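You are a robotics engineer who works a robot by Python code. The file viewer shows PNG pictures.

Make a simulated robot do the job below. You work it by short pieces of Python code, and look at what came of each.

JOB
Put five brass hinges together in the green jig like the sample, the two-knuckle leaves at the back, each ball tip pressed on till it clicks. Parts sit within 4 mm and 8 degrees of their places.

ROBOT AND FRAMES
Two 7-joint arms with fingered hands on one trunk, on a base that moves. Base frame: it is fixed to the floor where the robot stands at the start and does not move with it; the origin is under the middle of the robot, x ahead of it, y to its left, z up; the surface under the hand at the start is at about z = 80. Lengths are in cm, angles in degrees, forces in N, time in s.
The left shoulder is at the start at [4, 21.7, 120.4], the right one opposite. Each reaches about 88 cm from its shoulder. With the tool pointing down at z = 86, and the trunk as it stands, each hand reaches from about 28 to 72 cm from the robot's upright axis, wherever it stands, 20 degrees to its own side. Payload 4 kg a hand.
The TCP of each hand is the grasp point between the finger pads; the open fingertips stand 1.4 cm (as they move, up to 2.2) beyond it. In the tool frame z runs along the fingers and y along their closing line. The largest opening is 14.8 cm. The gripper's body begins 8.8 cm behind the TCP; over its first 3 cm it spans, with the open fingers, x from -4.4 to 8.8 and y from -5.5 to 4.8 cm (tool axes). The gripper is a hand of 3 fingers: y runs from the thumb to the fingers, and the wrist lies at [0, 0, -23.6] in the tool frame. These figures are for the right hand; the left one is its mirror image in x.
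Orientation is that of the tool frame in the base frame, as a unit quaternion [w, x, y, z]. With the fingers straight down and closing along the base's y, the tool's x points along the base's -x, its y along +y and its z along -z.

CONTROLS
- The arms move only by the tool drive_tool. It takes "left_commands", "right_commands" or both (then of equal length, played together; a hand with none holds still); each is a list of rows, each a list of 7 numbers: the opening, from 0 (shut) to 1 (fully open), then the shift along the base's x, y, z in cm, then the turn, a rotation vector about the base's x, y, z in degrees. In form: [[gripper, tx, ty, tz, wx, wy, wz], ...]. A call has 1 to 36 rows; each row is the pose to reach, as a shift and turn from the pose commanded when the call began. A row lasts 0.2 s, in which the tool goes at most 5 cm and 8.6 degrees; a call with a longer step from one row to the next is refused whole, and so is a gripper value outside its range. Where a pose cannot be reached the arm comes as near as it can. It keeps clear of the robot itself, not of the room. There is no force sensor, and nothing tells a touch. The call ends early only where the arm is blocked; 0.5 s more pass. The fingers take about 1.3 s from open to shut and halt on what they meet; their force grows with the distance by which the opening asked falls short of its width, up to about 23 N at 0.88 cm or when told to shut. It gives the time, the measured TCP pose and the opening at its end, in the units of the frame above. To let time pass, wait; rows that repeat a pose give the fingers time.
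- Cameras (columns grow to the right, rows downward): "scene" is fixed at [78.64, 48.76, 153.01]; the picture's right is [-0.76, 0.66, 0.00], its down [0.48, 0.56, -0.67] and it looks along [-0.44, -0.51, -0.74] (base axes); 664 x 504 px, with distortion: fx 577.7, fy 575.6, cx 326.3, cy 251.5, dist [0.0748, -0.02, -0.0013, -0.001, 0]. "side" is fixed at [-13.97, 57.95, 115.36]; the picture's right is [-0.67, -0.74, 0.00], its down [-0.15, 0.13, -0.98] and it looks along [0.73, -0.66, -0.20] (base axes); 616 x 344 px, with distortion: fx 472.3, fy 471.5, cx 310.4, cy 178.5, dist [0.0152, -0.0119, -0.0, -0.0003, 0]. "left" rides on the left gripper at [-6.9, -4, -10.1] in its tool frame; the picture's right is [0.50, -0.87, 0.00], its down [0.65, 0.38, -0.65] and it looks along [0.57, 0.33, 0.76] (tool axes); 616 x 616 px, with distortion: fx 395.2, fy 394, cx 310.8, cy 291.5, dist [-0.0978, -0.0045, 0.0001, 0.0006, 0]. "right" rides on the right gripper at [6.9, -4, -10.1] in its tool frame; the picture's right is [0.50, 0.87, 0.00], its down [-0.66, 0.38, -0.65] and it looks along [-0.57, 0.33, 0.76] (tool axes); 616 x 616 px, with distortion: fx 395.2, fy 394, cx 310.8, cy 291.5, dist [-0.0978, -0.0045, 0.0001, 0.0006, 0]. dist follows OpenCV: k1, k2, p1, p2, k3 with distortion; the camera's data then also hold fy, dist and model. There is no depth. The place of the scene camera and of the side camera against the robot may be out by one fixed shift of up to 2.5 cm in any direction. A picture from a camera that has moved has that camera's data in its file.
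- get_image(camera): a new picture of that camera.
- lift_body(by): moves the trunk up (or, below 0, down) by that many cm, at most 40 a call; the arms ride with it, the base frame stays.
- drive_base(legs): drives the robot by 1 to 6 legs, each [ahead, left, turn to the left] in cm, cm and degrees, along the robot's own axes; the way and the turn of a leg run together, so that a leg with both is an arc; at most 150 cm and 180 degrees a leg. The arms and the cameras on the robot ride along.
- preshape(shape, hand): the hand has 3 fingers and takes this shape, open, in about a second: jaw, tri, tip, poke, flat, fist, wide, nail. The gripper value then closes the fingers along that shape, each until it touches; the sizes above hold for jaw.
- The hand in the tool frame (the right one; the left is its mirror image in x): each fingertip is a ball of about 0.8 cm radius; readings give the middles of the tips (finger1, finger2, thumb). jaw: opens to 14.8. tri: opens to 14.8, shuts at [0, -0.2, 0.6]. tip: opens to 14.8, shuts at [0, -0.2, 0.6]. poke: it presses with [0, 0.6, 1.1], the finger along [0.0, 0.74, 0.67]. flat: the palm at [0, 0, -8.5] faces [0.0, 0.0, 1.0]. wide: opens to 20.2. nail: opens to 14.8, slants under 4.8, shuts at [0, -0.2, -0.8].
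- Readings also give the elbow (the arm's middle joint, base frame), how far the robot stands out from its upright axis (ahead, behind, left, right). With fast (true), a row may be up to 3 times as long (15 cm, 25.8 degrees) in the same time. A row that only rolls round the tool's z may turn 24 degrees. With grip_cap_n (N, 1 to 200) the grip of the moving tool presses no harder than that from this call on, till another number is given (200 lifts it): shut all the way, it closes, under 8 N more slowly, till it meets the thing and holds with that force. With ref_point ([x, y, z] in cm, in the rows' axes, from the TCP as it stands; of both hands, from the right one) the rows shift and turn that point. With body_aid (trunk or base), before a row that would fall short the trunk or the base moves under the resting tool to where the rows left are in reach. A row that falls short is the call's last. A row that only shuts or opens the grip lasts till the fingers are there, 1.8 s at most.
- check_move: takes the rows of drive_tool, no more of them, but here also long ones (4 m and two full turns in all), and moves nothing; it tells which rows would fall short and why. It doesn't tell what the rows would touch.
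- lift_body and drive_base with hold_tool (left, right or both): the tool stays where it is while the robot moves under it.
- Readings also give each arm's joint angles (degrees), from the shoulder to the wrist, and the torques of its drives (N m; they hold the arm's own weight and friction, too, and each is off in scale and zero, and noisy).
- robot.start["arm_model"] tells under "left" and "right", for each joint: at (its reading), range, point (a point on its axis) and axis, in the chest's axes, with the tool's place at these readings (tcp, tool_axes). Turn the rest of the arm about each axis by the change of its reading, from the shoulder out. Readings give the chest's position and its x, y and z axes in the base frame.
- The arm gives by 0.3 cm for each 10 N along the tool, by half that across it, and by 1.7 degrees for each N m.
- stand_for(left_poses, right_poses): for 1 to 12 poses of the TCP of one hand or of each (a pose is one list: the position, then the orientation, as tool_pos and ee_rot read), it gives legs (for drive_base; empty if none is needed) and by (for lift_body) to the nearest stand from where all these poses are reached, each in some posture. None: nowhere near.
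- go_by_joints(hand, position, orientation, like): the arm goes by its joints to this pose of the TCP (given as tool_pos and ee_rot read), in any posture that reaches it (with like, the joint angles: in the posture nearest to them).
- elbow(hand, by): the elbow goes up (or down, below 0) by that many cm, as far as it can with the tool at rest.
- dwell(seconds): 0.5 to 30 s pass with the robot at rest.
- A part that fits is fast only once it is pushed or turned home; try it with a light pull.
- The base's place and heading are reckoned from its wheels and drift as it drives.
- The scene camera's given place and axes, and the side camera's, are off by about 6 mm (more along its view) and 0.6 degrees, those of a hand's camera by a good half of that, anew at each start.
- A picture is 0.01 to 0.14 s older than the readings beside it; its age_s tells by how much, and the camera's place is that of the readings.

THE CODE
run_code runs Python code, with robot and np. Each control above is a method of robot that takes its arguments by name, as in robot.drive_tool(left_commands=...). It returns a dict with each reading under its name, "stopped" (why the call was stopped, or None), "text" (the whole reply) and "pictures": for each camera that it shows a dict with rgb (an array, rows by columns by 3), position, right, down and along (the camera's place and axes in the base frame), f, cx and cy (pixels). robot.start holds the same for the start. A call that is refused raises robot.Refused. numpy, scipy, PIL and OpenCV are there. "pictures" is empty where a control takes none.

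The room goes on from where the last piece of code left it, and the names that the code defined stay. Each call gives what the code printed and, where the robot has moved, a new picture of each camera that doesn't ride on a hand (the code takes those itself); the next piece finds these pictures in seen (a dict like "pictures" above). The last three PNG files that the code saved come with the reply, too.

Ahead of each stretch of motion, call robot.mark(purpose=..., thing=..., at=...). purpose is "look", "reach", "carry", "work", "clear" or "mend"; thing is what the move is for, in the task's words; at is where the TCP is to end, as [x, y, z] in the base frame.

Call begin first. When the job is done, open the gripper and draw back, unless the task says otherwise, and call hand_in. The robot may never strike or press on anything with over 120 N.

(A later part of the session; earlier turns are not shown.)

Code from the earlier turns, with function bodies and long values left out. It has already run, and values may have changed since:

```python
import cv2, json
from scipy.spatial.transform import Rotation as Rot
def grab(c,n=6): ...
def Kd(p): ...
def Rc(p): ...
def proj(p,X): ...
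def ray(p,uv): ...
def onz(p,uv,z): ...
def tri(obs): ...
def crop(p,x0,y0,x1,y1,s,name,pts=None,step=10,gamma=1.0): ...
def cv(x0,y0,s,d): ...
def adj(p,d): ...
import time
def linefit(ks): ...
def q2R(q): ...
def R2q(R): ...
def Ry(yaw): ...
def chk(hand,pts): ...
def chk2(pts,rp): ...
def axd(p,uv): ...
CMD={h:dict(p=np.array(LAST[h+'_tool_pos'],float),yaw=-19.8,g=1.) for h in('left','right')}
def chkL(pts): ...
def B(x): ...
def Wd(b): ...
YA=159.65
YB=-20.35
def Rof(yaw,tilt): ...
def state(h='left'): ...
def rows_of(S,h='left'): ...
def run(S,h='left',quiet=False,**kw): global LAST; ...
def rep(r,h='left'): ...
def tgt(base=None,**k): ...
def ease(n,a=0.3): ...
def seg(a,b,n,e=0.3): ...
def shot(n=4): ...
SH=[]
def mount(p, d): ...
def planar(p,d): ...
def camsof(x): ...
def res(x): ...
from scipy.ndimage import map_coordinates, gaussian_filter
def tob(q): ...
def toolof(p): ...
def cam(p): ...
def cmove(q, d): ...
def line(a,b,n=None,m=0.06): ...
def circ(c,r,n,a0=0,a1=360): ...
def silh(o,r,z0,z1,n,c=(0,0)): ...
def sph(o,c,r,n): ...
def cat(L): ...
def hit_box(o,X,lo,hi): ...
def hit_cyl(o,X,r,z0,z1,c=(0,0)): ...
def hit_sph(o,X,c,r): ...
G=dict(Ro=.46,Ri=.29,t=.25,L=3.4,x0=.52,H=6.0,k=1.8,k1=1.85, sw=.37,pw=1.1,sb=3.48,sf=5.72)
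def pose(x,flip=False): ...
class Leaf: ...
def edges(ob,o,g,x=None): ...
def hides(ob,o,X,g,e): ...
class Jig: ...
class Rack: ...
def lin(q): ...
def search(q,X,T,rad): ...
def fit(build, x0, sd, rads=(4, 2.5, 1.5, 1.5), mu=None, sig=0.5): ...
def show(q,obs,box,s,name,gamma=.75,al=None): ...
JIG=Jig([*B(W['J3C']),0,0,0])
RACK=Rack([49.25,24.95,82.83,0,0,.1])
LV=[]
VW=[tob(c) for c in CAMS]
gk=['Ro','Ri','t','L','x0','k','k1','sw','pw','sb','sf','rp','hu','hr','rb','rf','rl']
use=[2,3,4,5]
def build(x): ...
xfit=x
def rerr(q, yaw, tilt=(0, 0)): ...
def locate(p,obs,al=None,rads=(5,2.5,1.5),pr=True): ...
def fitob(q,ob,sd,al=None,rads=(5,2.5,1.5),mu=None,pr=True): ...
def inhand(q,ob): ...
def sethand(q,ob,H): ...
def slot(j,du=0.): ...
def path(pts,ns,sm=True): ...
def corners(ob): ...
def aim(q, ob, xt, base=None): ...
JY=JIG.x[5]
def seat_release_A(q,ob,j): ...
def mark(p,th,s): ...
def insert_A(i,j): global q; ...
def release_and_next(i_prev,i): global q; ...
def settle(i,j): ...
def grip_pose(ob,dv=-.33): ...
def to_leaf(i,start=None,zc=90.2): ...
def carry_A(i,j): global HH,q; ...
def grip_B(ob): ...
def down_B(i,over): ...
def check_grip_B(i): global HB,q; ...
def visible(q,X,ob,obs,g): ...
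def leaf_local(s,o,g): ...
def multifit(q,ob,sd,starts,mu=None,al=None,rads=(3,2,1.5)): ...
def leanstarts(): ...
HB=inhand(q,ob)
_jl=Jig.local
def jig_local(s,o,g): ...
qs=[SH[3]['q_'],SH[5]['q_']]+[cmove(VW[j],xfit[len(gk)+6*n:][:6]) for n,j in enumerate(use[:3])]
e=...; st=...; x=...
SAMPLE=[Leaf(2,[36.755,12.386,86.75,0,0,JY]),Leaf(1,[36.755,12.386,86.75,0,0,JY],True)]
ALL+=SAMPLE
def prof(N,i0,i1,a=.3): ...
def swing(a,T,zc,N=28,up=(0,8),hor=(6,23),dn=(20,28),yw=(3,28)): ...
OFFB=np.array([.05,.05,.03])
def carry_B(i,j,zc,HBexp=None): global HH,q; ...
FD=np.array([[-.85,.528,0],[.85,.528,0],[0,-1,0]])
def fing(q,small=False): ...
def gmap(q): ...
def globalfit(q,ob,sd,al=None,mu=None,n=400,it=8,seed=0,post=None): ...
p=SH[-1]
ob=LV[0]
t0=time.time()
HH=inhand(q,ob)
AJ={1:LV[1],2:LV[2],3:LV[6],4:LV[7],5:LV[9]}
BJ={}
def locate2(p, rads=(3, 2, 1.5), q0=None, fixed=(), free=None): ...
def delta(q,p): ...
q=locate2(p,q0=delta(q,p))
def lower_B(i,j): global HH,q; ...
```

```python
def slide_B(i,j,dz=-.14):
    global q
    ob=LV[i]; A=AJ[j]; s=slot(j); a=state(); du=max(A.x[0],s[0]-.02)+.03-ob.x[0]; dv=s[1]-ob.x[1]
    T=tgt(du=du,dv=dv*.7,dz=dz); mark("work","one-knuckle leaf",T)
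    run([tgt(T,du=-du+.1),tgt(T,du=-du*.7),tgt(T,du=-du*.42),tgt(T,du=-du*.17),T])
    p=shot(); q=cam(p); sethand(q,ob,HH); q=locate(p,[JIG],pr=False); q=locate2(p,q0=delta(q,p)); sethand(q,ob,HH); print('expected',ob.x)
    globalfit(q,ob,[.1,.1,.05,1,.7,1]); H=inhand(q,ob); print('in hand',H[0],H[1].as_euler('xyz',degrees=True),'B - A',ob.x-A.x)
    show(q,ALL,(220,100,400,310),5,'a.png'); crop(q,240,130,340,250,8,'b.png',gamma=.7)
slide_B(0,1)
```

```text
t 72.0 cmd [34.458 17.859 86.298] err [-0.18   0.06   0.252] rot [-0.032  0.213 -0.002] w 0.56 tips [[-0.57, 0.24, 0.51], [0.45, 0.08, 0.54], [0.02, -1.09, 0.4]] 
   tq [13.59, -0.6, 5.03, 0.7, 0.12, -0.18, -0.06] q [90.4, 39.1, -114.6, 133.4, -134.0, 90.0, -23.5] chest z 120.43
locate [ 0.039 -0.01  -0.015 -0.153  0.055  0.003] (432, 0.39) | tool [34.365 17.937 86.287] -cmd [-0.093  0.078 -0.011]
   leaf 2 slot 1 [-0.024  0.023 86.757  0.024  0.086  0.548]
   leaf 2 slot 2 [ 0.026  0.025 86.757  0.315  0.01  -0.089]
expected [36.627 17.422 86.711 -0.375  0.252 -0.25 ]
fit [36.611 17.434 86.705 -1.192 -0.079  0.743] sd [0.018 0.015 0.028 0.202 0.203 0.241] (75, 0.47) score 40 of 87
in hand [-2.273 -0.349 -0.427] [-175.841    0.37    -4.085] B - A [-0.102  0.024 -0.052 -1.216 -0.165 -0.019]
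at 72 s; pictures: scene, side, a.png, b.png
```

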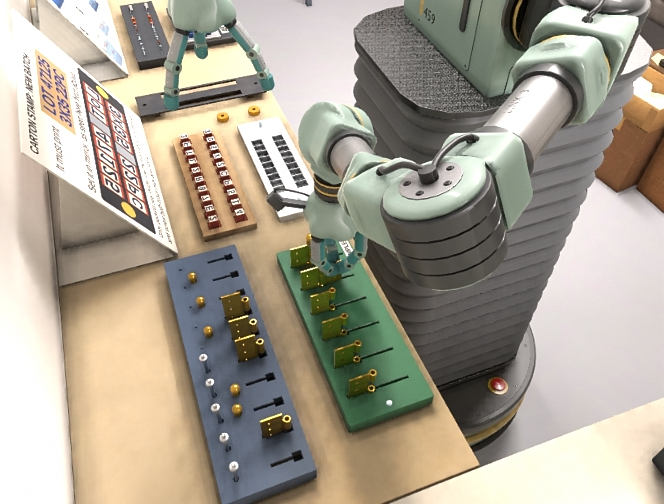

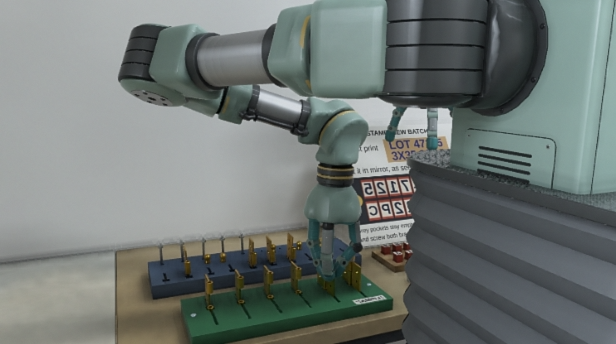

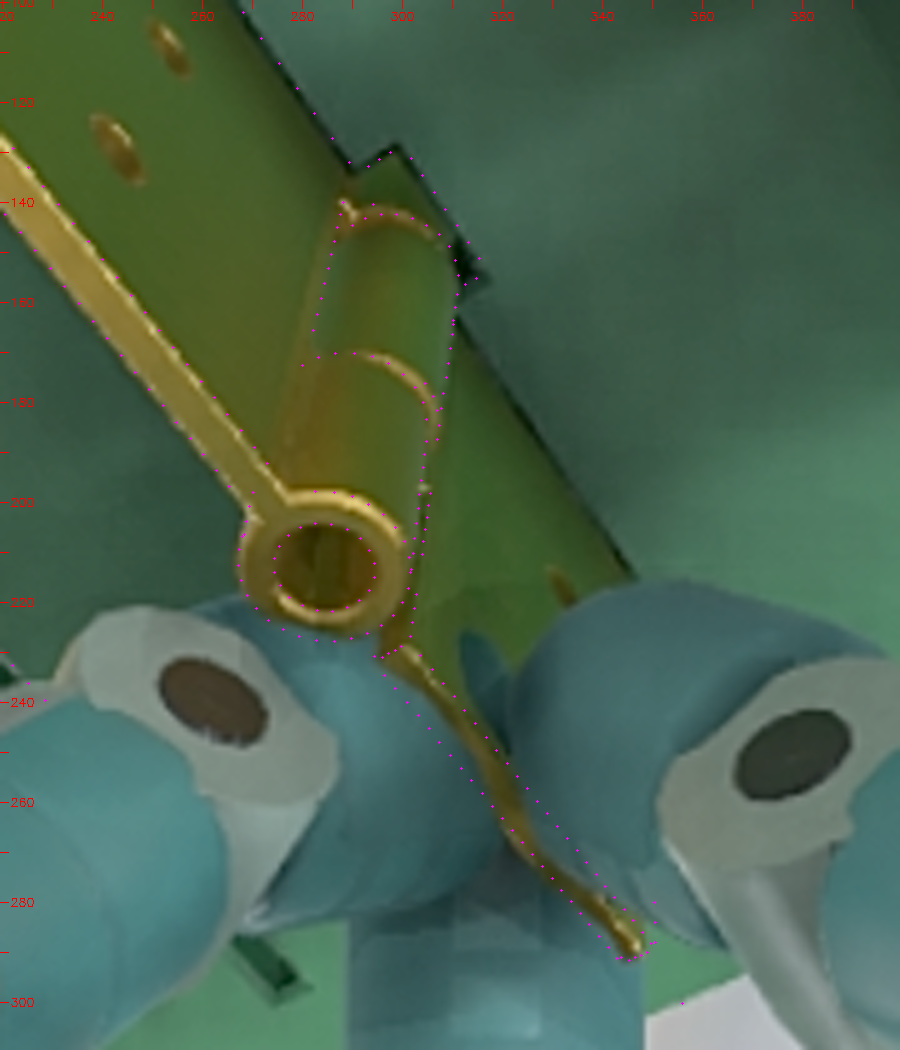

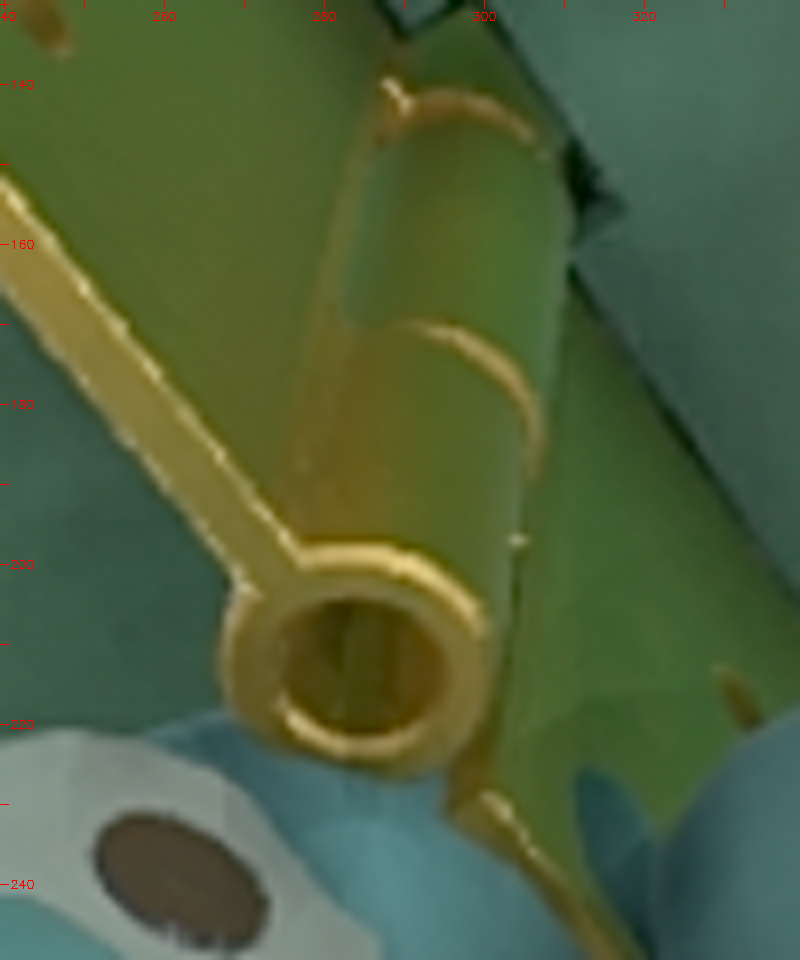

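```python
T=tgt(du=.13); mark("work","one-knuckle leaf",T); run([T,T])
p=shot(); ob=LV[0]; q=cam(p); sethand(q,ob,HH); q=locate(p,[JIG],pr=False); q=locate2(p,q0=delta(q,p)); sethand(q,ob,HH); print('B - A',ob.x-AJ[1].x)
crop(q,240,130,340,250,8,'b.png',gamma=.7)
```

```text
t 72.9 cmd [34.588 17.859 86.298] err [-0.076 -0.11   0.072] rot [-0.032  0.213 -0.002] w 0.56 tips [[-0.51, 0.07, 0.51], [0.45, 0.08, 0.54], [0.02, -1.09, 0.4]] 
   tq [13.06, -0.46, 4.88, 1.22, -0.09, -0.11, 0.05] q [90.5, 39.1, -114.6, 133.0, -133.8, 89.9, -23.8] chest z 120.43
locate [-0.01  -0.001 -0.047 -0.031  0.147  0.038] (406, 0.36) | tool [34.614 17.929 86.272] -cmd [ 0.026  0.07  -0.027]
   leaf 2 slot 1 [ 0.034  0.014 86.762  0.492  0.019  0.228]
   leaf 2 slot 2 [ 0.018  0.041 86.757  0.195 -0.042 -0.726]
B - A [ 0.105  0.012 -0.069 -0.823  0.27  -0.734]
at 73 s; pictures: scene, side, b.png
```

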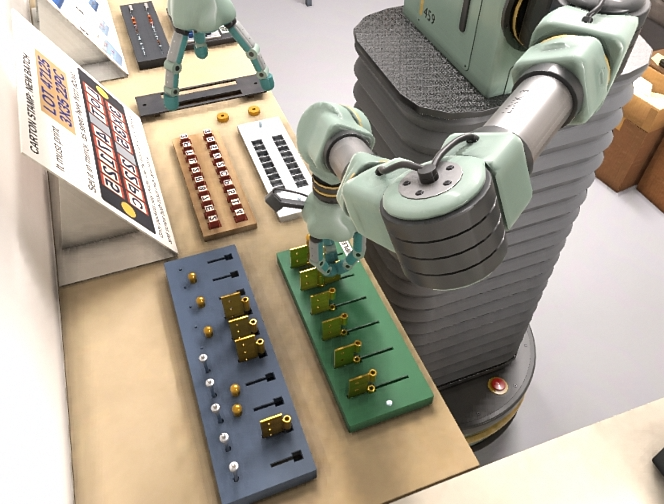

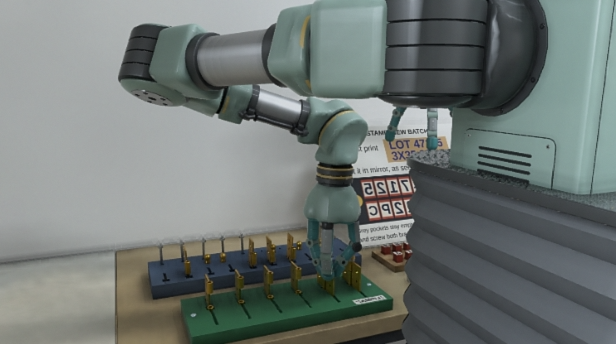

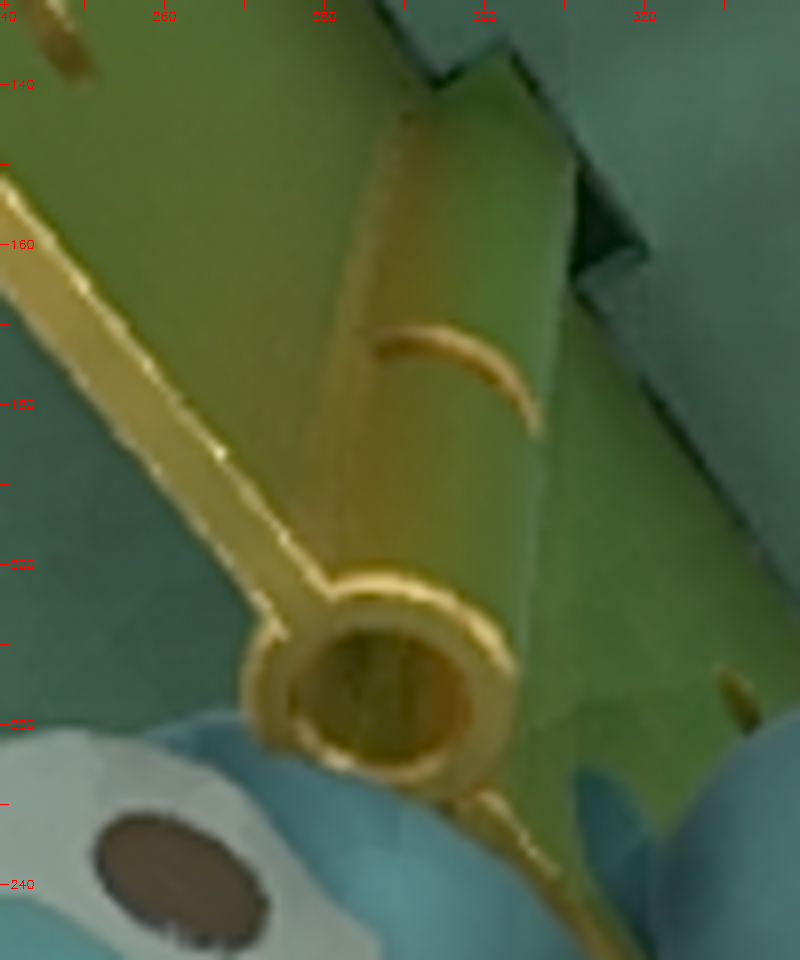

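```python
def look_B(i,j):
    global q
    p=shot(); ob=LV[i]; q=cam(p); sethand(q,ob,HH); q=locate(p,[JIG],pr=False); q=locate2(p,q0=delta(q,p)); sethand(q,ob,HH)
    mid=lambda o:pose(o.x)[0]+pose(o.x)[1].apply([0,0,-3])
    d=mid(ob)-mid(AJ[j]); print('B - A at the middle knuckle',d); crop(q,240,130,340,250,8,'b.png',gamma=.7); return d
T=tgt(du=-.1); mark("work","one-knuckle leaf",T); run([T,T]); d=look_B(0,1)
```

```text
t 73.5 cmd [34.488 17.859 86.298] err [-0.099  0.047  0.102] rot [-0.032  0.213 -0.002] w 0.56 tips [[-0.51, 0.07, 0.51], [0.45, 0.08, 0.54], [0.02, -1.09, 0.4]] 
   tq [12.68, 0.38, 4.58, 1.78, 0.19, 0.02, 0.0] q [90.4, 39.1, -114.6, 133.3, -134.0, 90.0, -23.6] chest z 120.43
locate [ 0.062 -0.009 -0.111 -0.086  0.089  0.046] (406, 0.42) | tool [34.581 17.905 86.276] -cmd [ 0.094  0.046 -0.022]
   leaf 2 slot 1 [ 0.041  0.021 86.758  0.054  0.036  0.409]
   leaf 2 slot 2 [ 0.012  0.04  86.757  0.152 -0.026 -0.574]
B - A at the middle knuckle [ 0.057 -0.039 -0.057]
at 73 s; pictures: scene, side, b.png
```

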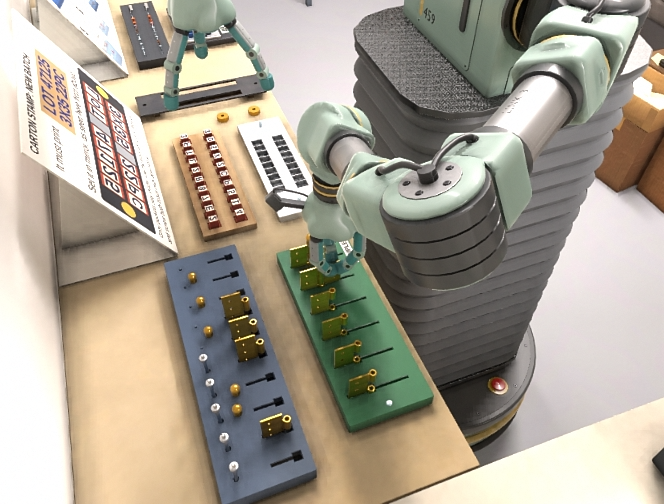

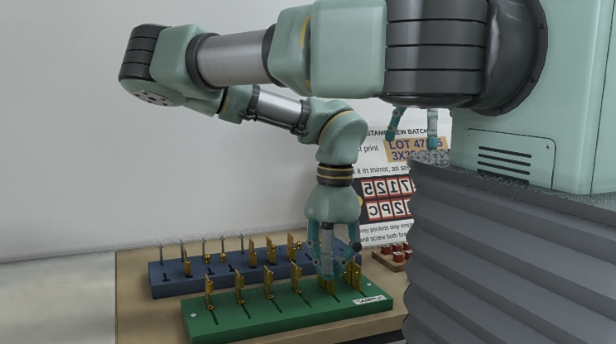

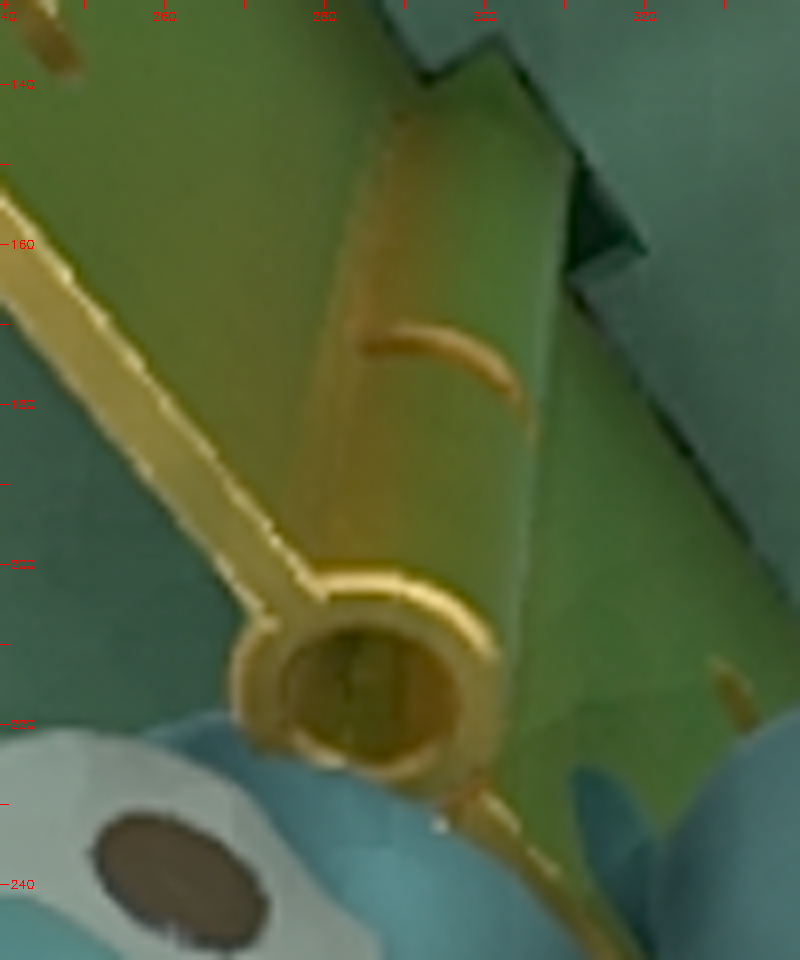

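```python
T=tgt(du=-.05); rel=tgt(T,w=1.9,du=-.15); up=tgt(rel,z=89.6,tu=0,tv=0)
mark("clear","one-knuckle leaf",up); run([tgt(T,w=1.6),rel,(rel*2+up)/3,(rel+2*up)/3,up])
BJ[1]=LV[0]
p=shot(); q=locate(p,[JIG],pr=False); q=locate2(p,q0=delta(q,p),free=[LV[2],LV[6]])
globalfit(q,AJ[1],[.08,.1,.02,1.2,.3,.7]); globalfit(q,BJ[1],[.08,.15,.02,1.5,.3,.7])
mid=lambda o:pose(o.x)[0]+pose(o.x)[1].apply([0,0,-3])
print(mid(BJ[1])-mid(AJ[1]))
show(q,ALL,(220,60,400,290),5,'a.png'); crop(q,240,90,340,210,8,'b.png',gamma=.7)
```

```text
t 75.9 cmd [34.288 17.859 89.6  ] err [-0.053 -0.053  0.05 ] rot [ 0.176  0.374 -0.097] w 1.85 tips [[-1.61, 0.94, 0.7], [1.56, 0.92, 0.6], [0.05, -1.7, 0.67]] 
   tq [13.47, 0.27, 5.29, 0.78, 0.27, -0.02, -0.08] q [93.7, 42.4, -111.2, 135.4, -128.0, 89.6, -26.4] chest z 120.43
locate [ 0.032 -0.114 -0.137 -0.123  0.041  0.135] (413, 0.41) | tool [34.3   17.917 89.52 ] -cmd [ 0.012  0.058 -0.08 ]
   leaf 2 slot 2 [-0.     0.045 86.758 -0.021 -0.113 -0.071]
   leaf 2 slot 3 [ 0.021  0.011 86.759 -0.102 -0.002 -0.234]
fit [36.8   17.412 86.756  0.213  0.416  0.819] sd [0.005 0.005 0.016 0.243 0.15  0.115] (159, 0.33) score 134 of 177
fit [36.771 17.403 86.701 -0.489 -0.363 -0.253] sd [0.011 0.008 0.019 0.175 0.225 0.16 ] (86, 0.34) score 63 of 86
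[ 0.012 -0.046 -0.055]
at 76 s; pictures: scene, side, a.png, b.png
```

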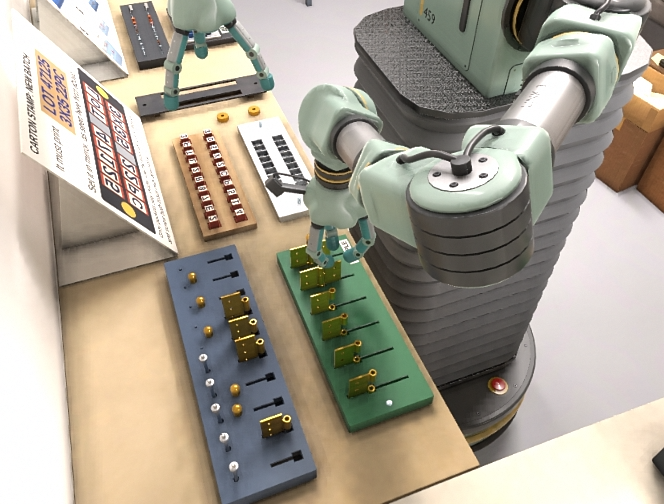

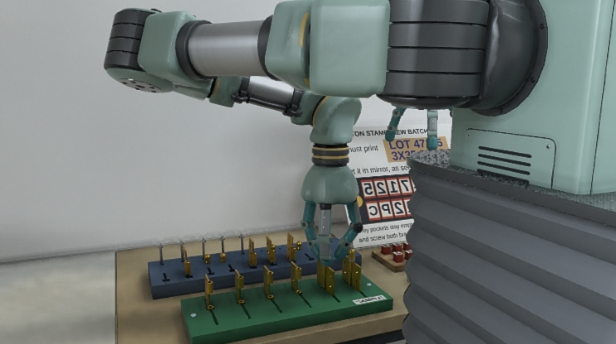

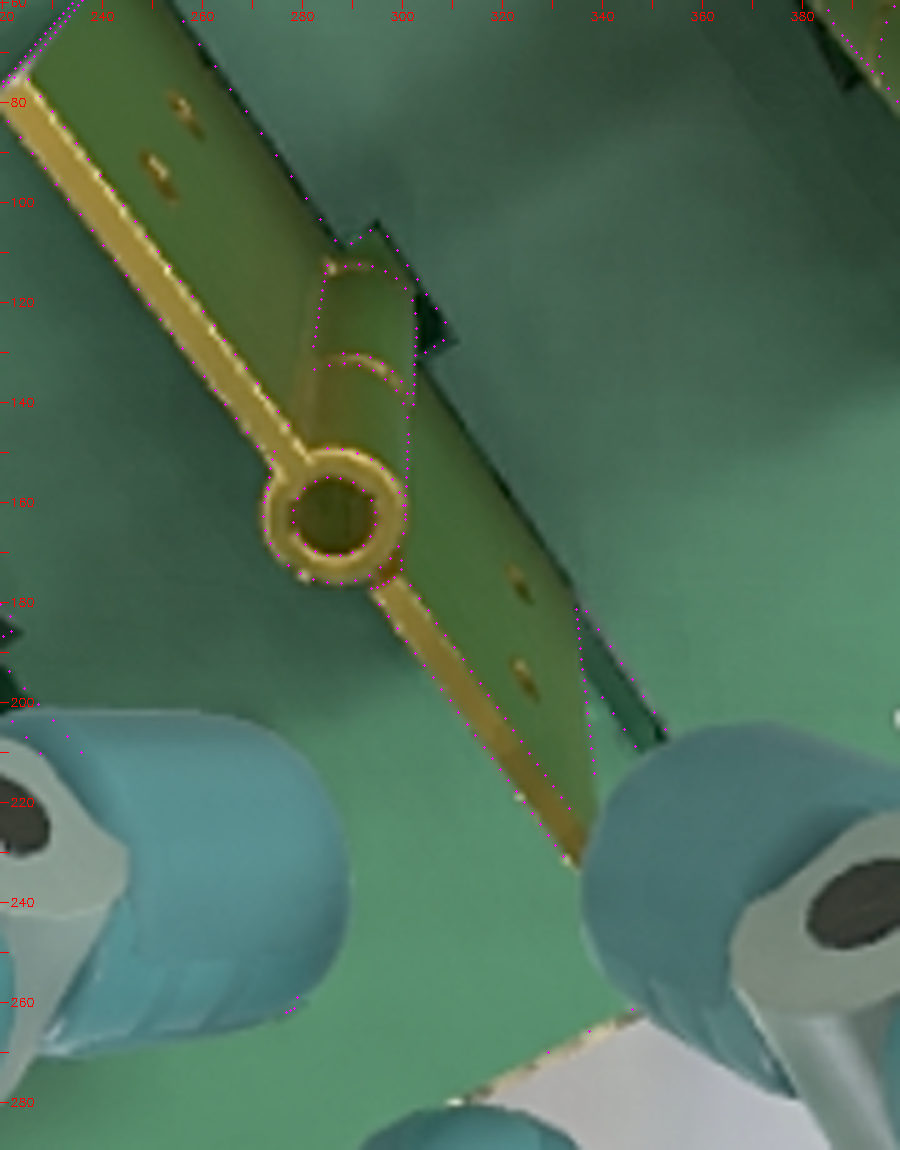

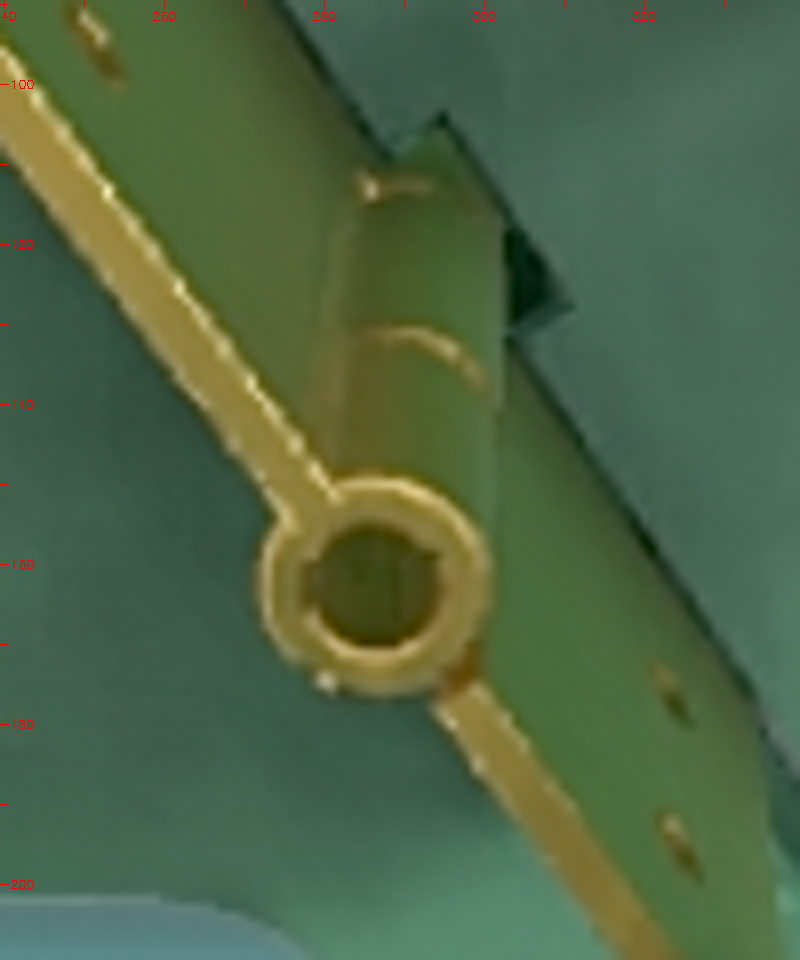

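```python
def pick_B(i,off=(0.03,0.06,0.0),lift=0):
    global q,HB
    ob=LV[i]; vg=ob.x[1]+np.radians(ob.x[3])*1.3
    g=np.r_[np.array([ob.x[0]+2.28,vg-.34,87.26])-off,YA+.4,0,0,0]; pre=tgt(g,w=2.0); over=tgt(pre,z=89.9)
    a=state(); N=26
    S=swing(a,over,92.0,N=N,up=(0,6),hor=(3 if a[2]>89 else 4,23),dn=(18,26),yw=(1 if a[2]>89 else 2,26))
    S+=[tgt(pre,dz=1.7),tgt(pre,dz=.7),pre,tgt(pre,w=1.2),g,g,g]
    c=robot.check_move(left_commands=rows_of(S))['text']; print(c.split('\n')[0])
    if not c.startswith('every'): return False
    mark("reach","one-knuckle leaf",g); run(S)
    p=shot(); q=locate(p,[RACK]); globalfit(q,ob,[.1,.15,.02,2,.7,1.5]); HB=inhand(q,ob); print(HB[0],HB[1].as_euler('xyz',degrees=True))
    show(q,ALL,(200,90,420,330),3,'c.png'); return abs(HB[0][0]+2.28)<.2
def carry_B(i,j,zc=94.8):
    global q,HH
    ob=LV[i]; s=slot(j,-1.6); H=HB
    T=np.r_[np.array([s[0]+H[0][0],s[1]+.36,82.24+1.1+6+H[0][2]])-OFFB,YB+.3,0,0,0]
    S=swing(state(),T,zc); c=robot.check_move(left_commands=rows_of(S))['text']; print(c.split('\n')[0])
    if not c.startswith('every'): return
    mark("carry","one-knuckle leaf",tgt(T,z=86.4)); run(S); ob.flip=True
    p=shot(); q=cam(p); sethand(q,ob,H); q=locate(p,[JIG],rads=(8,5,2.5,1.5),pr=False); q=locate2(p,q0=delta(q,p)); sethand(q,ob,H)
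    ob.x[1]=q['T'][1]-.36; ob.x[3]=0; ob.x[5]=0; print('expected',ob.x)
    globalfit(q,ob,[.12,.15,.04,2.5,1,2.5],n=600); HH=inhand(q,ob); print('in hand',HH[0],HH[1].as_euler('xyz',degrees=True)); print(corners(ob),s)
    show(q,ALL,(220,40,400,310),5,'a.png')
OFFB=np.array([-.03,.02,-.04])
if pick_B(3): carry_B(3,2)
```

```text
left hand would fall short: row 25, 26, 27, 28, 29, 30, 31, 32, 33 (row 25: joint 7 at its end (1 is at the shoulder); short by 0.2 cm and 58.0 degrees; another posture of the arm reaches the last pose; with body_aid the robot looks for a place from which the rows are in reach)
at 76 s; pictures: scene, side
```

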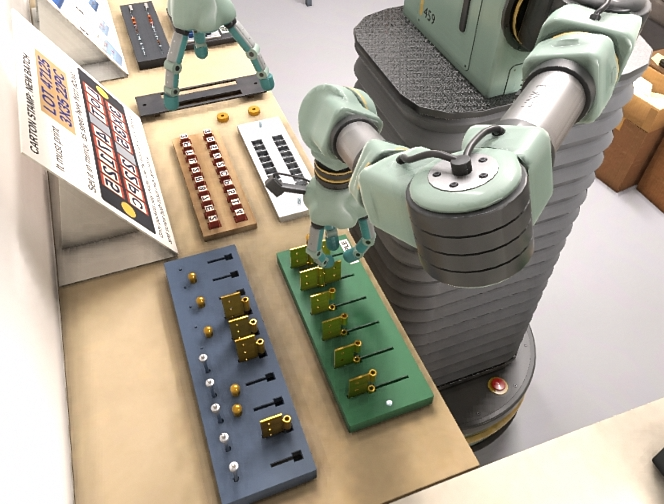

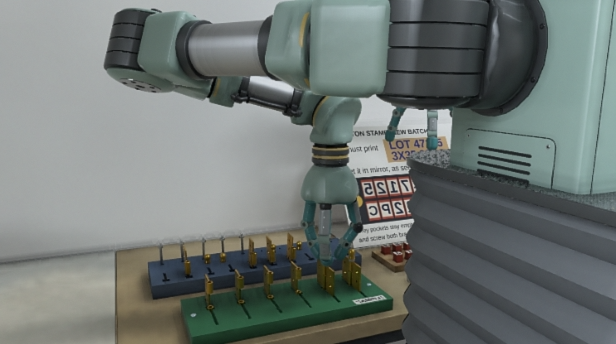

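```python
def rows_of(S,h='left'):
    c=CMD[h]; Ri=Rof(c['yaw'],c['tilt']).inv(); out=[]; prev=np.zeros(3)
    for s in S:
        rv=np.degrees((Rof(s[3],s[4:6])*Ri).as_rotvec()); n=np.linalg.norm(rv)
        if n>90:
            alt=rv*(n-360)/n
            if np.linalg.norm(alt-prev)<np.linalg.norm(rv-prev): rv=alt
        prev=rv; out.append([float(np.clip(s[6],0,1)),*map(float,Wd(s[:3])-c['p']),*map(float,rv)])
    return out
if pick_B(3): carry_B(3,2)
```

```text
every row is in reach
t 83.4 cmd [51.534 18.29  87.26 ] err [-0.086  0.035  0.1  ] rot [ 0.092  0.133 -0.086] w 1.11 tips [[-0.51, 0.41, 0.17], [0.5, 0.37, 0.19], [-0.12, -0.89, 0.4]] 
   tq [17.19, 1.03, 6.26, 1.86, 0.32, -0.13, 0.01] q [73.9, 35.1, -82.3, 95.5, -138.3, 108.8, 114.4] chest z 120.48
locate [ 0.023 -0.193 -0.073 -0.13  -0.052 -0.09 ] sd [0.005 0.006 0.008] (167, 0.32) | tool [51.536 18.336 87.18 ] -cmd [ 0.001  0.047 -0.08 ]
fit [49.235 18.559 87.641  3.883 -1.396  0.566] sd [0.01  0.009 0.017 0.164 0.158 0.181] (134, 0.44) score 101 of 163
[-2.299 -0.231 -0.463] [-176.064    1.379   -0.315]
every row is in reach
t 89.5 cmd [32.849 22.72  88.917] err [-0.196  0.185  0.123] rot [0.072 0.246 0.014] w 1.11 tips [[-0.51, 0.41, 0.17], [0.5, 0.37, 0.19], [-0.12, -0.89, 0.4]] 
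   tq [11.48, -0.18, 4.66, 1.18, 0.12, -0.15, -0.04] q [91.5, 52.9, -110.8, 138.6, -131.5, 91.3, -30.1] chest z 120.48
locate [ 0.038 -0.083  0.004 -0.036 -0.143  0.253] (1001, 0.37) | tool [32.741 22.774 88.916] -cmd [-0.108  0.054 -0.001]
   leaf 2 slot 1 [ 0.03   0.039 86.759 -0.38  -0.009 -1.074]
   leaf 2 slot 2 [-0.016  0.025 86.752  0.162  0.034  0.365]
   leaf 2 slot 3 [-0.016 -0.016 86.751  0.203 -0.032  0.585]
   leaf 2 slot 4 [-0.047 -0.062 86.758  0.525 -0.009  0.701]
   leaf 1 slot 1 [ 0.014  0.002 86.757 -0.108 -0.018  0.278]
expected [35.043 22.414 89.376  0.     1.443  0.   ]
fit [35.047 22.547 89.38   0.291  1.301  1.218] sd [0.014 0.009 0.025 0.077 0.183 0.128] (155, 0.42) score 112 of 193
in hand [-2.303 -0.252 -0.468] [179.559   1.2    -0.636]
[[34.911 22.576 83.382]
 [31.506 22.503 83.459]] [35.118 22.38  82.241]
at 89 s; pictures: scene, side, c.png, a.png
```

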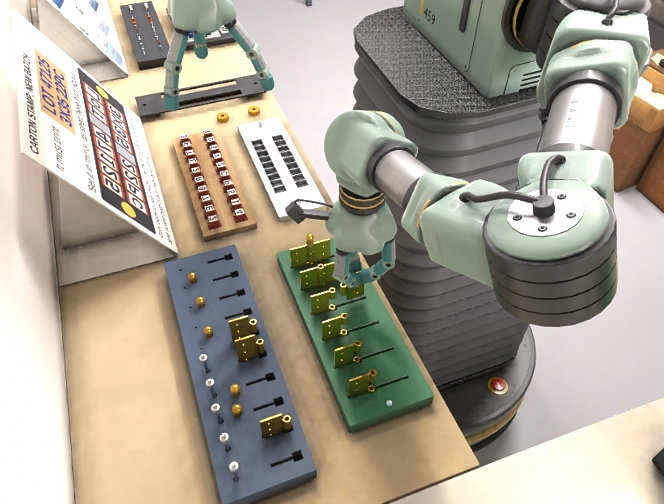

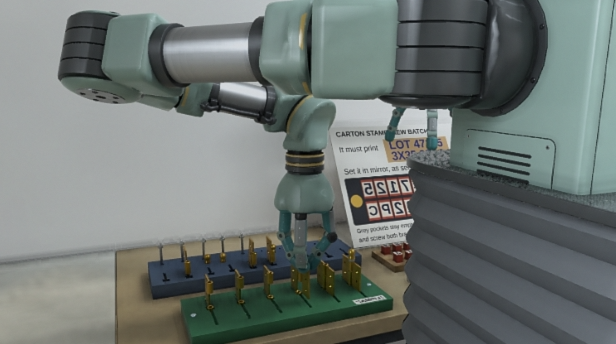

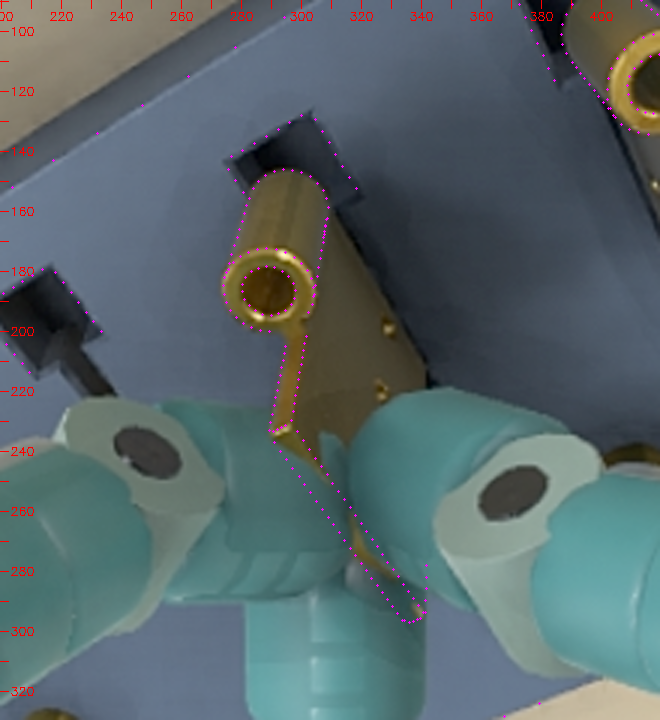

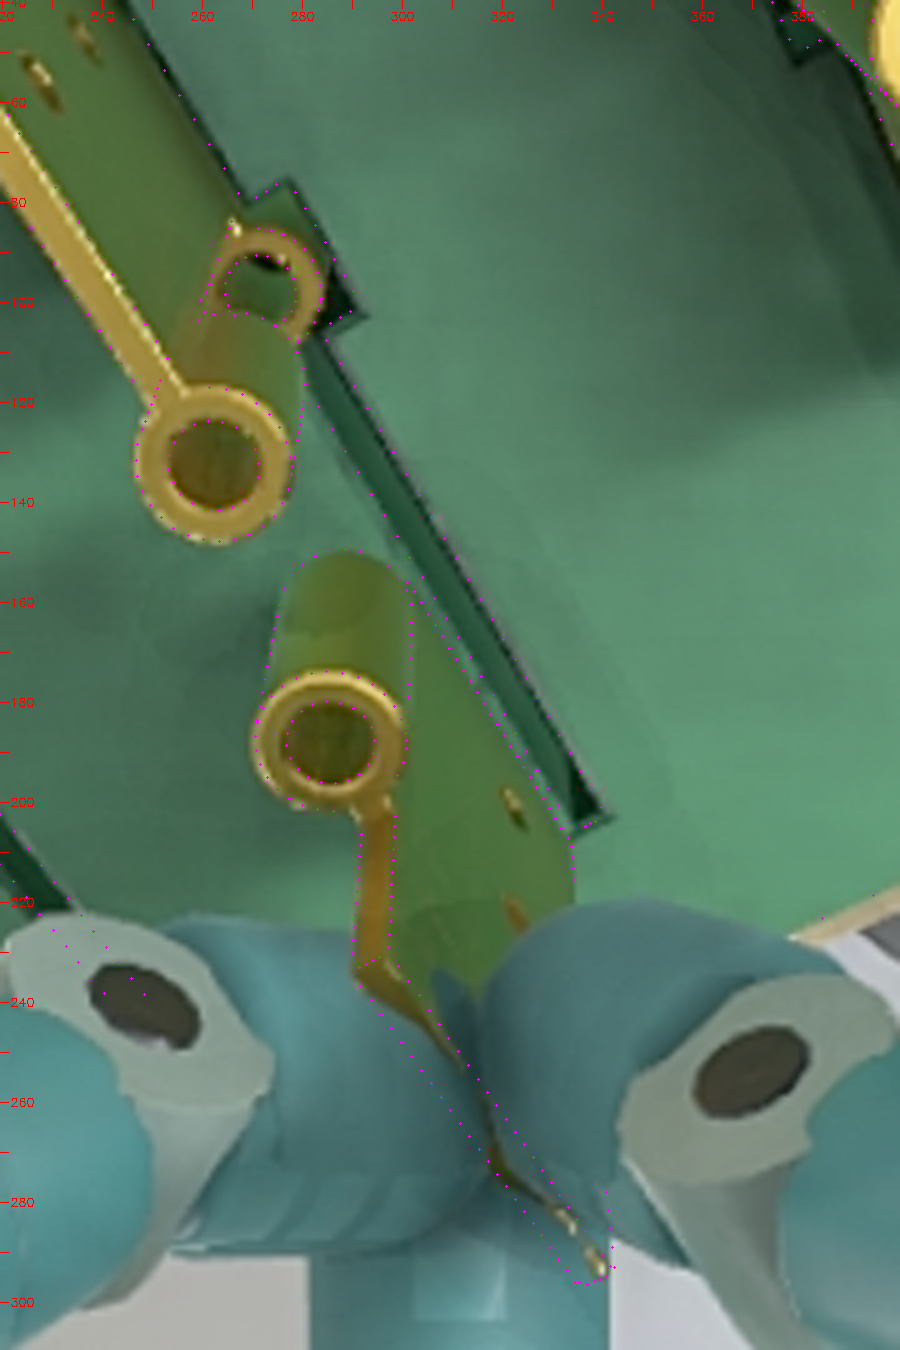

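```python
def lower_B(i,j):
    global q,HH
    ob=LV[i]; s=slot(j,-1.55); T=aim(q,ob,[s[0],s[1],86.69,0,0,JY]); a=state()
    T[:3]+=.7*((q['T']-a[:3])-np.array([0.0,.05,-.02]))
    mark("carry","one-knuckle leaf",T); h=a[2]-T[2]
    run([(a+tgt(T,dz=h-.2))/2,tgt(T,dz=2.15),tgt(T,dz=1.8),tgt(T,dz=1.45),tgt(T,dz=1.0),tgt(T,dz=.5),tgt(T,dz=.15),T])
    p=shot(); q=cam(p); sethand(q,ob,HH); q=locate(p,[JIG],pr=False); q=locate2(p,q0=delta(q,p)); sethand(q,ob,HH); ex=ob.x.copy(); print('expected',ob.x)
    globalfit(q,ob,[.08,.08,.03,1,.5,1]); HH=inhand(q,ob); print('in hand',HH[0],HH[1].as_euler('xyz',degrees=True),'off the slot',ob.x[:3]-np.r_[s[:2],86.74])
    show(q,ALL,(220,60,400,310),4,'c.png'); return abs(ob.x[2]-86.74)<.1 and abs(ob.x[4])<1 and abs(ob.x[3])<1.5
def slide_B(i,j):
    ob=LV[i]; A=AJ[j]; s=slot(j); a=state(); lag=q['T']-a[:3]
    du=A.x[0]-mid(ob)[0]+lag[0]*.7+.02; dv=A.x[1]-ob.x[1]; dz=-np.clip(ob.x[2]-86.71,0,.12)
    T=tgt(du=du,dv=dv*.7,dz=dz); mark("work","one-knuckle leaf",T)
    run([tgt(T,du=-du+.15),tgt(T,du=-du*.65),tgt(T,du=-du*.38),tgt(T,du=-du*.16),tgt(T,du=-du*.04),T,T])
    return look_B(i,j)
if lower_B(3,2): d=slide_B(3,2)
```

```text
t 91.4 cmd [32.909 22.594 86.186] err [-0.102  0.037  0.174] rot [ 0.005  0.317 -0.037] w 1.11 tips [[-0.51, 0.41, 0.17], [0.5, 0.37, 0.19], [-0.12, -0.89, 0.4]] 
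   tq [11.82, -0.31, 4.42, 1.49, 0.22, -0.21, 0.01] q [88.4, 52.1, -113.7, 137.6, -136.8, 88.0, -28.2] chest z 120.45
locate [ 0.126 -0.059  0.094  0.116 -0.001  0.043] (446, 0.58) | tool [32.929 22.805 86.45 ] -cmd [0.02  0.211 0.263]
   leaf 2 slot 1 [ 0.077  0.012 86.76   0.934  0.014  0.483]
   leaf 2 slot 2 [-0.002  0.029 86.76   0.268 -0.028 -0.297]
   leaf 2 slot 3 [-0.027  0.086 86.758  0.084 -0.085  0.185]
   leaf 2 slot 4 [-0.021 -0.013 86.758  1.584 -0.006  0.231]
   leaf 1 slot 1 [ 0.047 -0.037 86.76   0.43   0.009  0.504]
expected [35.218 22.523 86.966  0.188  0.022 -0.177]
fit [35.228 22.532 86.972  0.077  0.343 -0.17 ] sd [0.013 0.01  0.023 0.179 0.206 0.19 ] (119, 0.58) score 92 of 153
in hand [-2.313 -0.243 -0.474] [179.671   1.521  -0.645] off the slot [0.06  0.151 0.232]
at 91 s; pictures: scene, side, c.png
```

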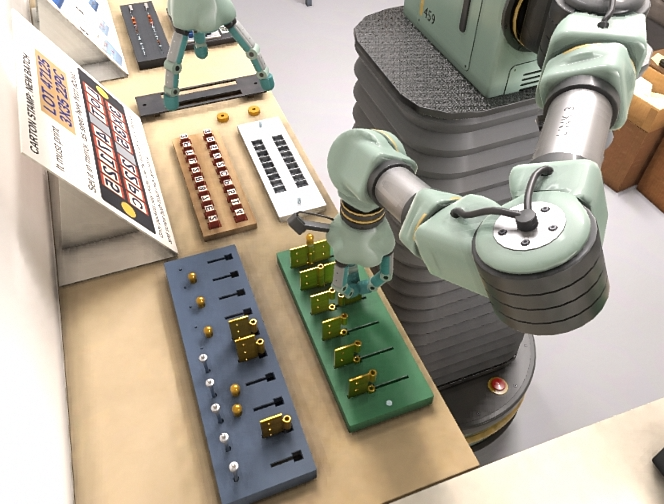

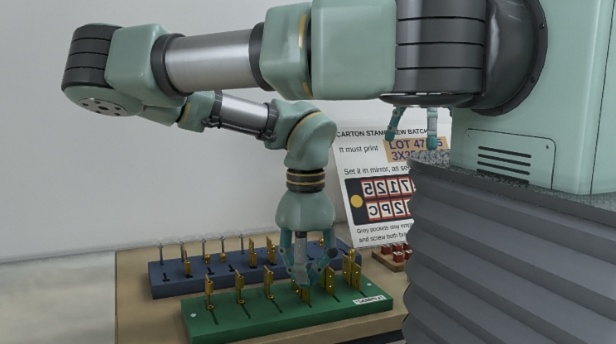

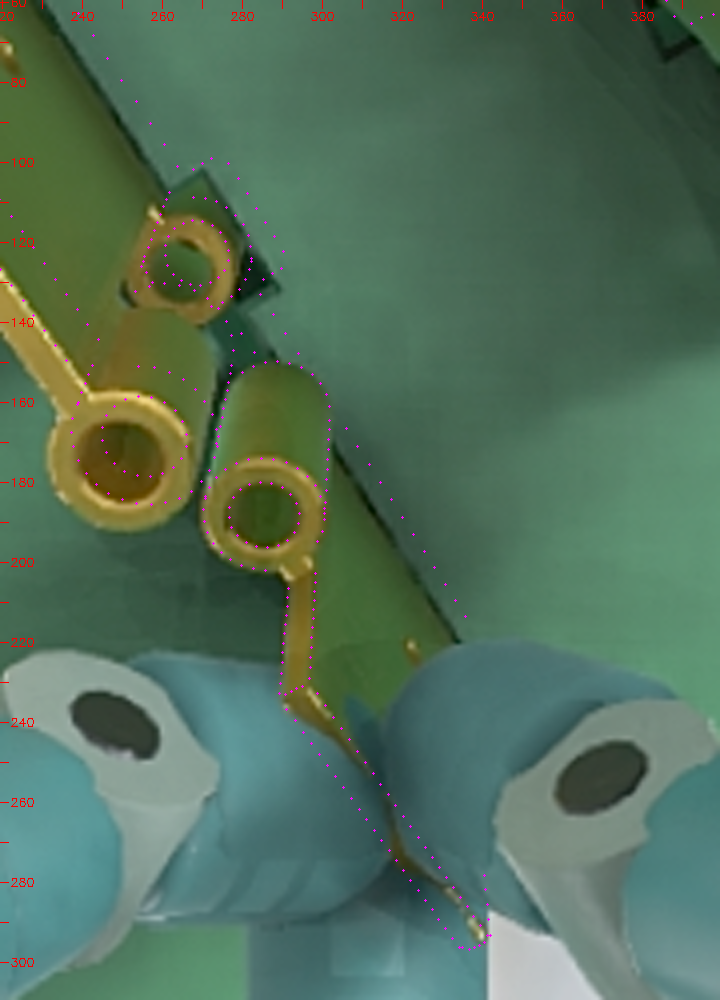

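```python
def coarse(p,obs,sd=(.13,.13,.13,.12,.12,.12),n=300,seed=1):
    q=cam(p); gm=gmap(q); rng=np.random.default_rng(seed); sd=np.array(sd); Xs=[];Ts=[]
    for ob in obs:
        X,T=edges(ob,q['position'],G); m=visible(q,X,ob,ALL,G); Xs.append(X[m]); Ts.append(T[m])
    X=np.vstack(Xs); T=np.vstack(Ts); a=proj(q,X); tt=proj(q,X+.01*T)-a; tt/=np.linalg.norm(tt,axis=1)[:,None]; nx,ny=-tt[:,1],tt[:,0]
    mu=np.r_[.5*(p['cmd'][:3]+[0,.05,0]-q['T']),0,0,0]
    def score(xs):
        Rs=Rot.from_rotvec(np.radians(xs[:,3:])).as_matrix(); P=np.einsum('kji,knj->kni',Rs,X[None]-q['T']-xs[:,None,:3])+q['T']; uv=proj(q,P.reshape(-1,3))
        s=[map_coordinates(gm[i],[uv[:,1],uv[:,0]],order=1).reshape(len(xs),-1) for i in range(3)]
        gn=np.sqrt(np.maximum(s[0]*nx*nx+2*s[1]*nx*ny+s[2]*ny*ny,0)); gt=np.sqrt(np.maximum(s[0]*ny*ny-2*s[1]*nx*ny+s[2]*nx*nx,0))
        return np.tanh(np.maximum(gn-gt,0)/.08).sum(1)-.5*(((xs-mu)/sd)**2).sum(1)
    xs=mu+sd*rng.normal(size=(n*6,6)); sc=score(xs); step=.4
    for k in range(8):
        top=np.argsort(-sc)[:max(6,50//(k+1))]; xs=xs[top]; sc=sc[top]
        new=xs[rng.integers(len(xs),size=n)]+sd*step*rng.normal(size=(n,6))*rng.random((n,1)); xs=np.r_[xs,new]; sc=np.r_[sc,score(new)]; step*=.8
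    return xs[sc.argmax()]
def locate3(p,free=None):
    d=coarse(p,[JIG]+list(AJ.values())+list(BJ.values())); return locate2(p,q0=d,rads=(2,1.5,1.5),free=free)
for j,o in list(AJ.items())+list(BJ.items()): o.x=np.r_[slot(j)[:2]+[{1:.04,5:-.06}.get(j,0),0],86.75,0,0,JY]
p=SH[-1]; ob=LV[3]; q=locate3(p); sethand(q,ob,HH); print(ob.x-np.r_[slot(2,-1.55)[:2],86.74,0,0,JY])
show(q,ALL,(220,60,400,310),4,'c.png')
def look_B(i,j):
    global q
    p=shot(); ob=LV[i]; q=cam(p); sethand(q,ob,HH); q=locate3(p); sethand(q,ob,HH)
    d=mid(ob)-mid(AJ[j]); print('B - A at the middle knuckle',d); show(q,ALL,(220,100,400,310),4,'a.png'); crop(q,240,130,340,250,8,'b.png',gamma=.7); return d
```

```text
locate [ 0.16  -0.237 -0.106 -0.101 -0.013  0.062] (857, 0.37) | tool [32.963 22.627 86.249] -cmd [0.053 0.033 0.063]
   leaf 2 slot 1 [ 0.06   0.022 86.761  0.002 -0.021 -0.714]
   leaf 2 slot 2 [ 0.007  0.022 86.751  0.114 -0.045  0.29 ]
   leaf 2 slot 3 [ 0.013 -0.012 86.755  0.122 -0.104  0.193]
   leaf 2 slot 4 [ 0.01  -0.054 86.757  0.371  0.063  0.362]
   leaf 1 slot 1 [ 0.024 -0.    86.756 -0.09  -0.032  0.204]
[ 0.094 -0.024  0.033 -0.141  0.33  -0.364]
at 91 s; pictures: c.png
```

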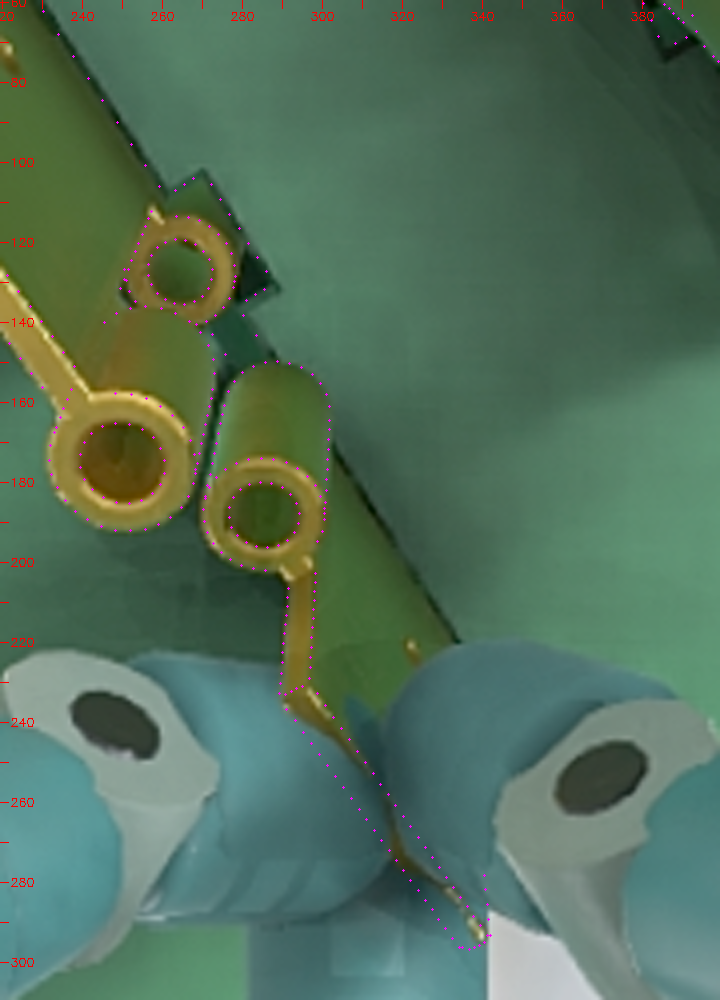

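```python
def slide_B(i,j):
    ob=LV[i]; A=AJ[j]; s=slot(j); a=state(); lag=q['T']-a[:3]
    du=mid(A)[0]-mid(ob)[0]+lag[0]+.03; dv=mid(A)[1]-mid(ob)[1]; dz=-np.clip(ob.x[2]-86.74,0,.12)
    T=tgt(du=du,dv=dv*.7,dz=dz); mark("work","one-knuckle leaf",T)
    run([tgt(T,du=-du+.15),tgt(T,du=-du*.65),tgt(T,du=-du*.38),tgt(T,du=-du*.16),tgt(T,du=-du*.04),T,T])
    return look_B(i,j)
d=slide_B(3,2)
```

```text
t 92.8 cmd [34.476 22.64  86.153] err [-0.215  0.04   0.117] rot [-0.086  0.185 -0.263] w 1.11 tips [[-0.51, 0.41, 0.17], [0.5, 0.37, 0.19], [-0.12, -0.89, 0.4]] 
   tq [11.1, -0.05, 4.59, 0.74, 0.13, -0.23, -0.08] q [88.8, 51.5, -113.2, 134.7, -134.8, 87.1, -30.6] chest z 120.45
locate [ 0.002 -0.148 -0.02  -0.055 -0.136  0.115] (650, 0.4) | tool [34.388 22.678 86.247] -cmd [-0.089  0.038  0.093]
   leaf 2 slot 1 [ 0.055  0.04  86.761 -0.161 -0.004 -0.14 ]
   leaf 2 slot 2 [ 0.003  0.06  86.754 -0.117 -0.071  0.448]
   leaf 2 slot 3 [ 0.009  0.063 86.759 -0.116 -0.115  0.08 ]
   leaf 1 slot 1 [ 0.023  0.018 86.757 -0.039 -0.034  0.225]
B - A at the middle knuckle [-0.051 -0.036  0.021]
at 93 s; pictures: scene, side, a.png, b.png
```

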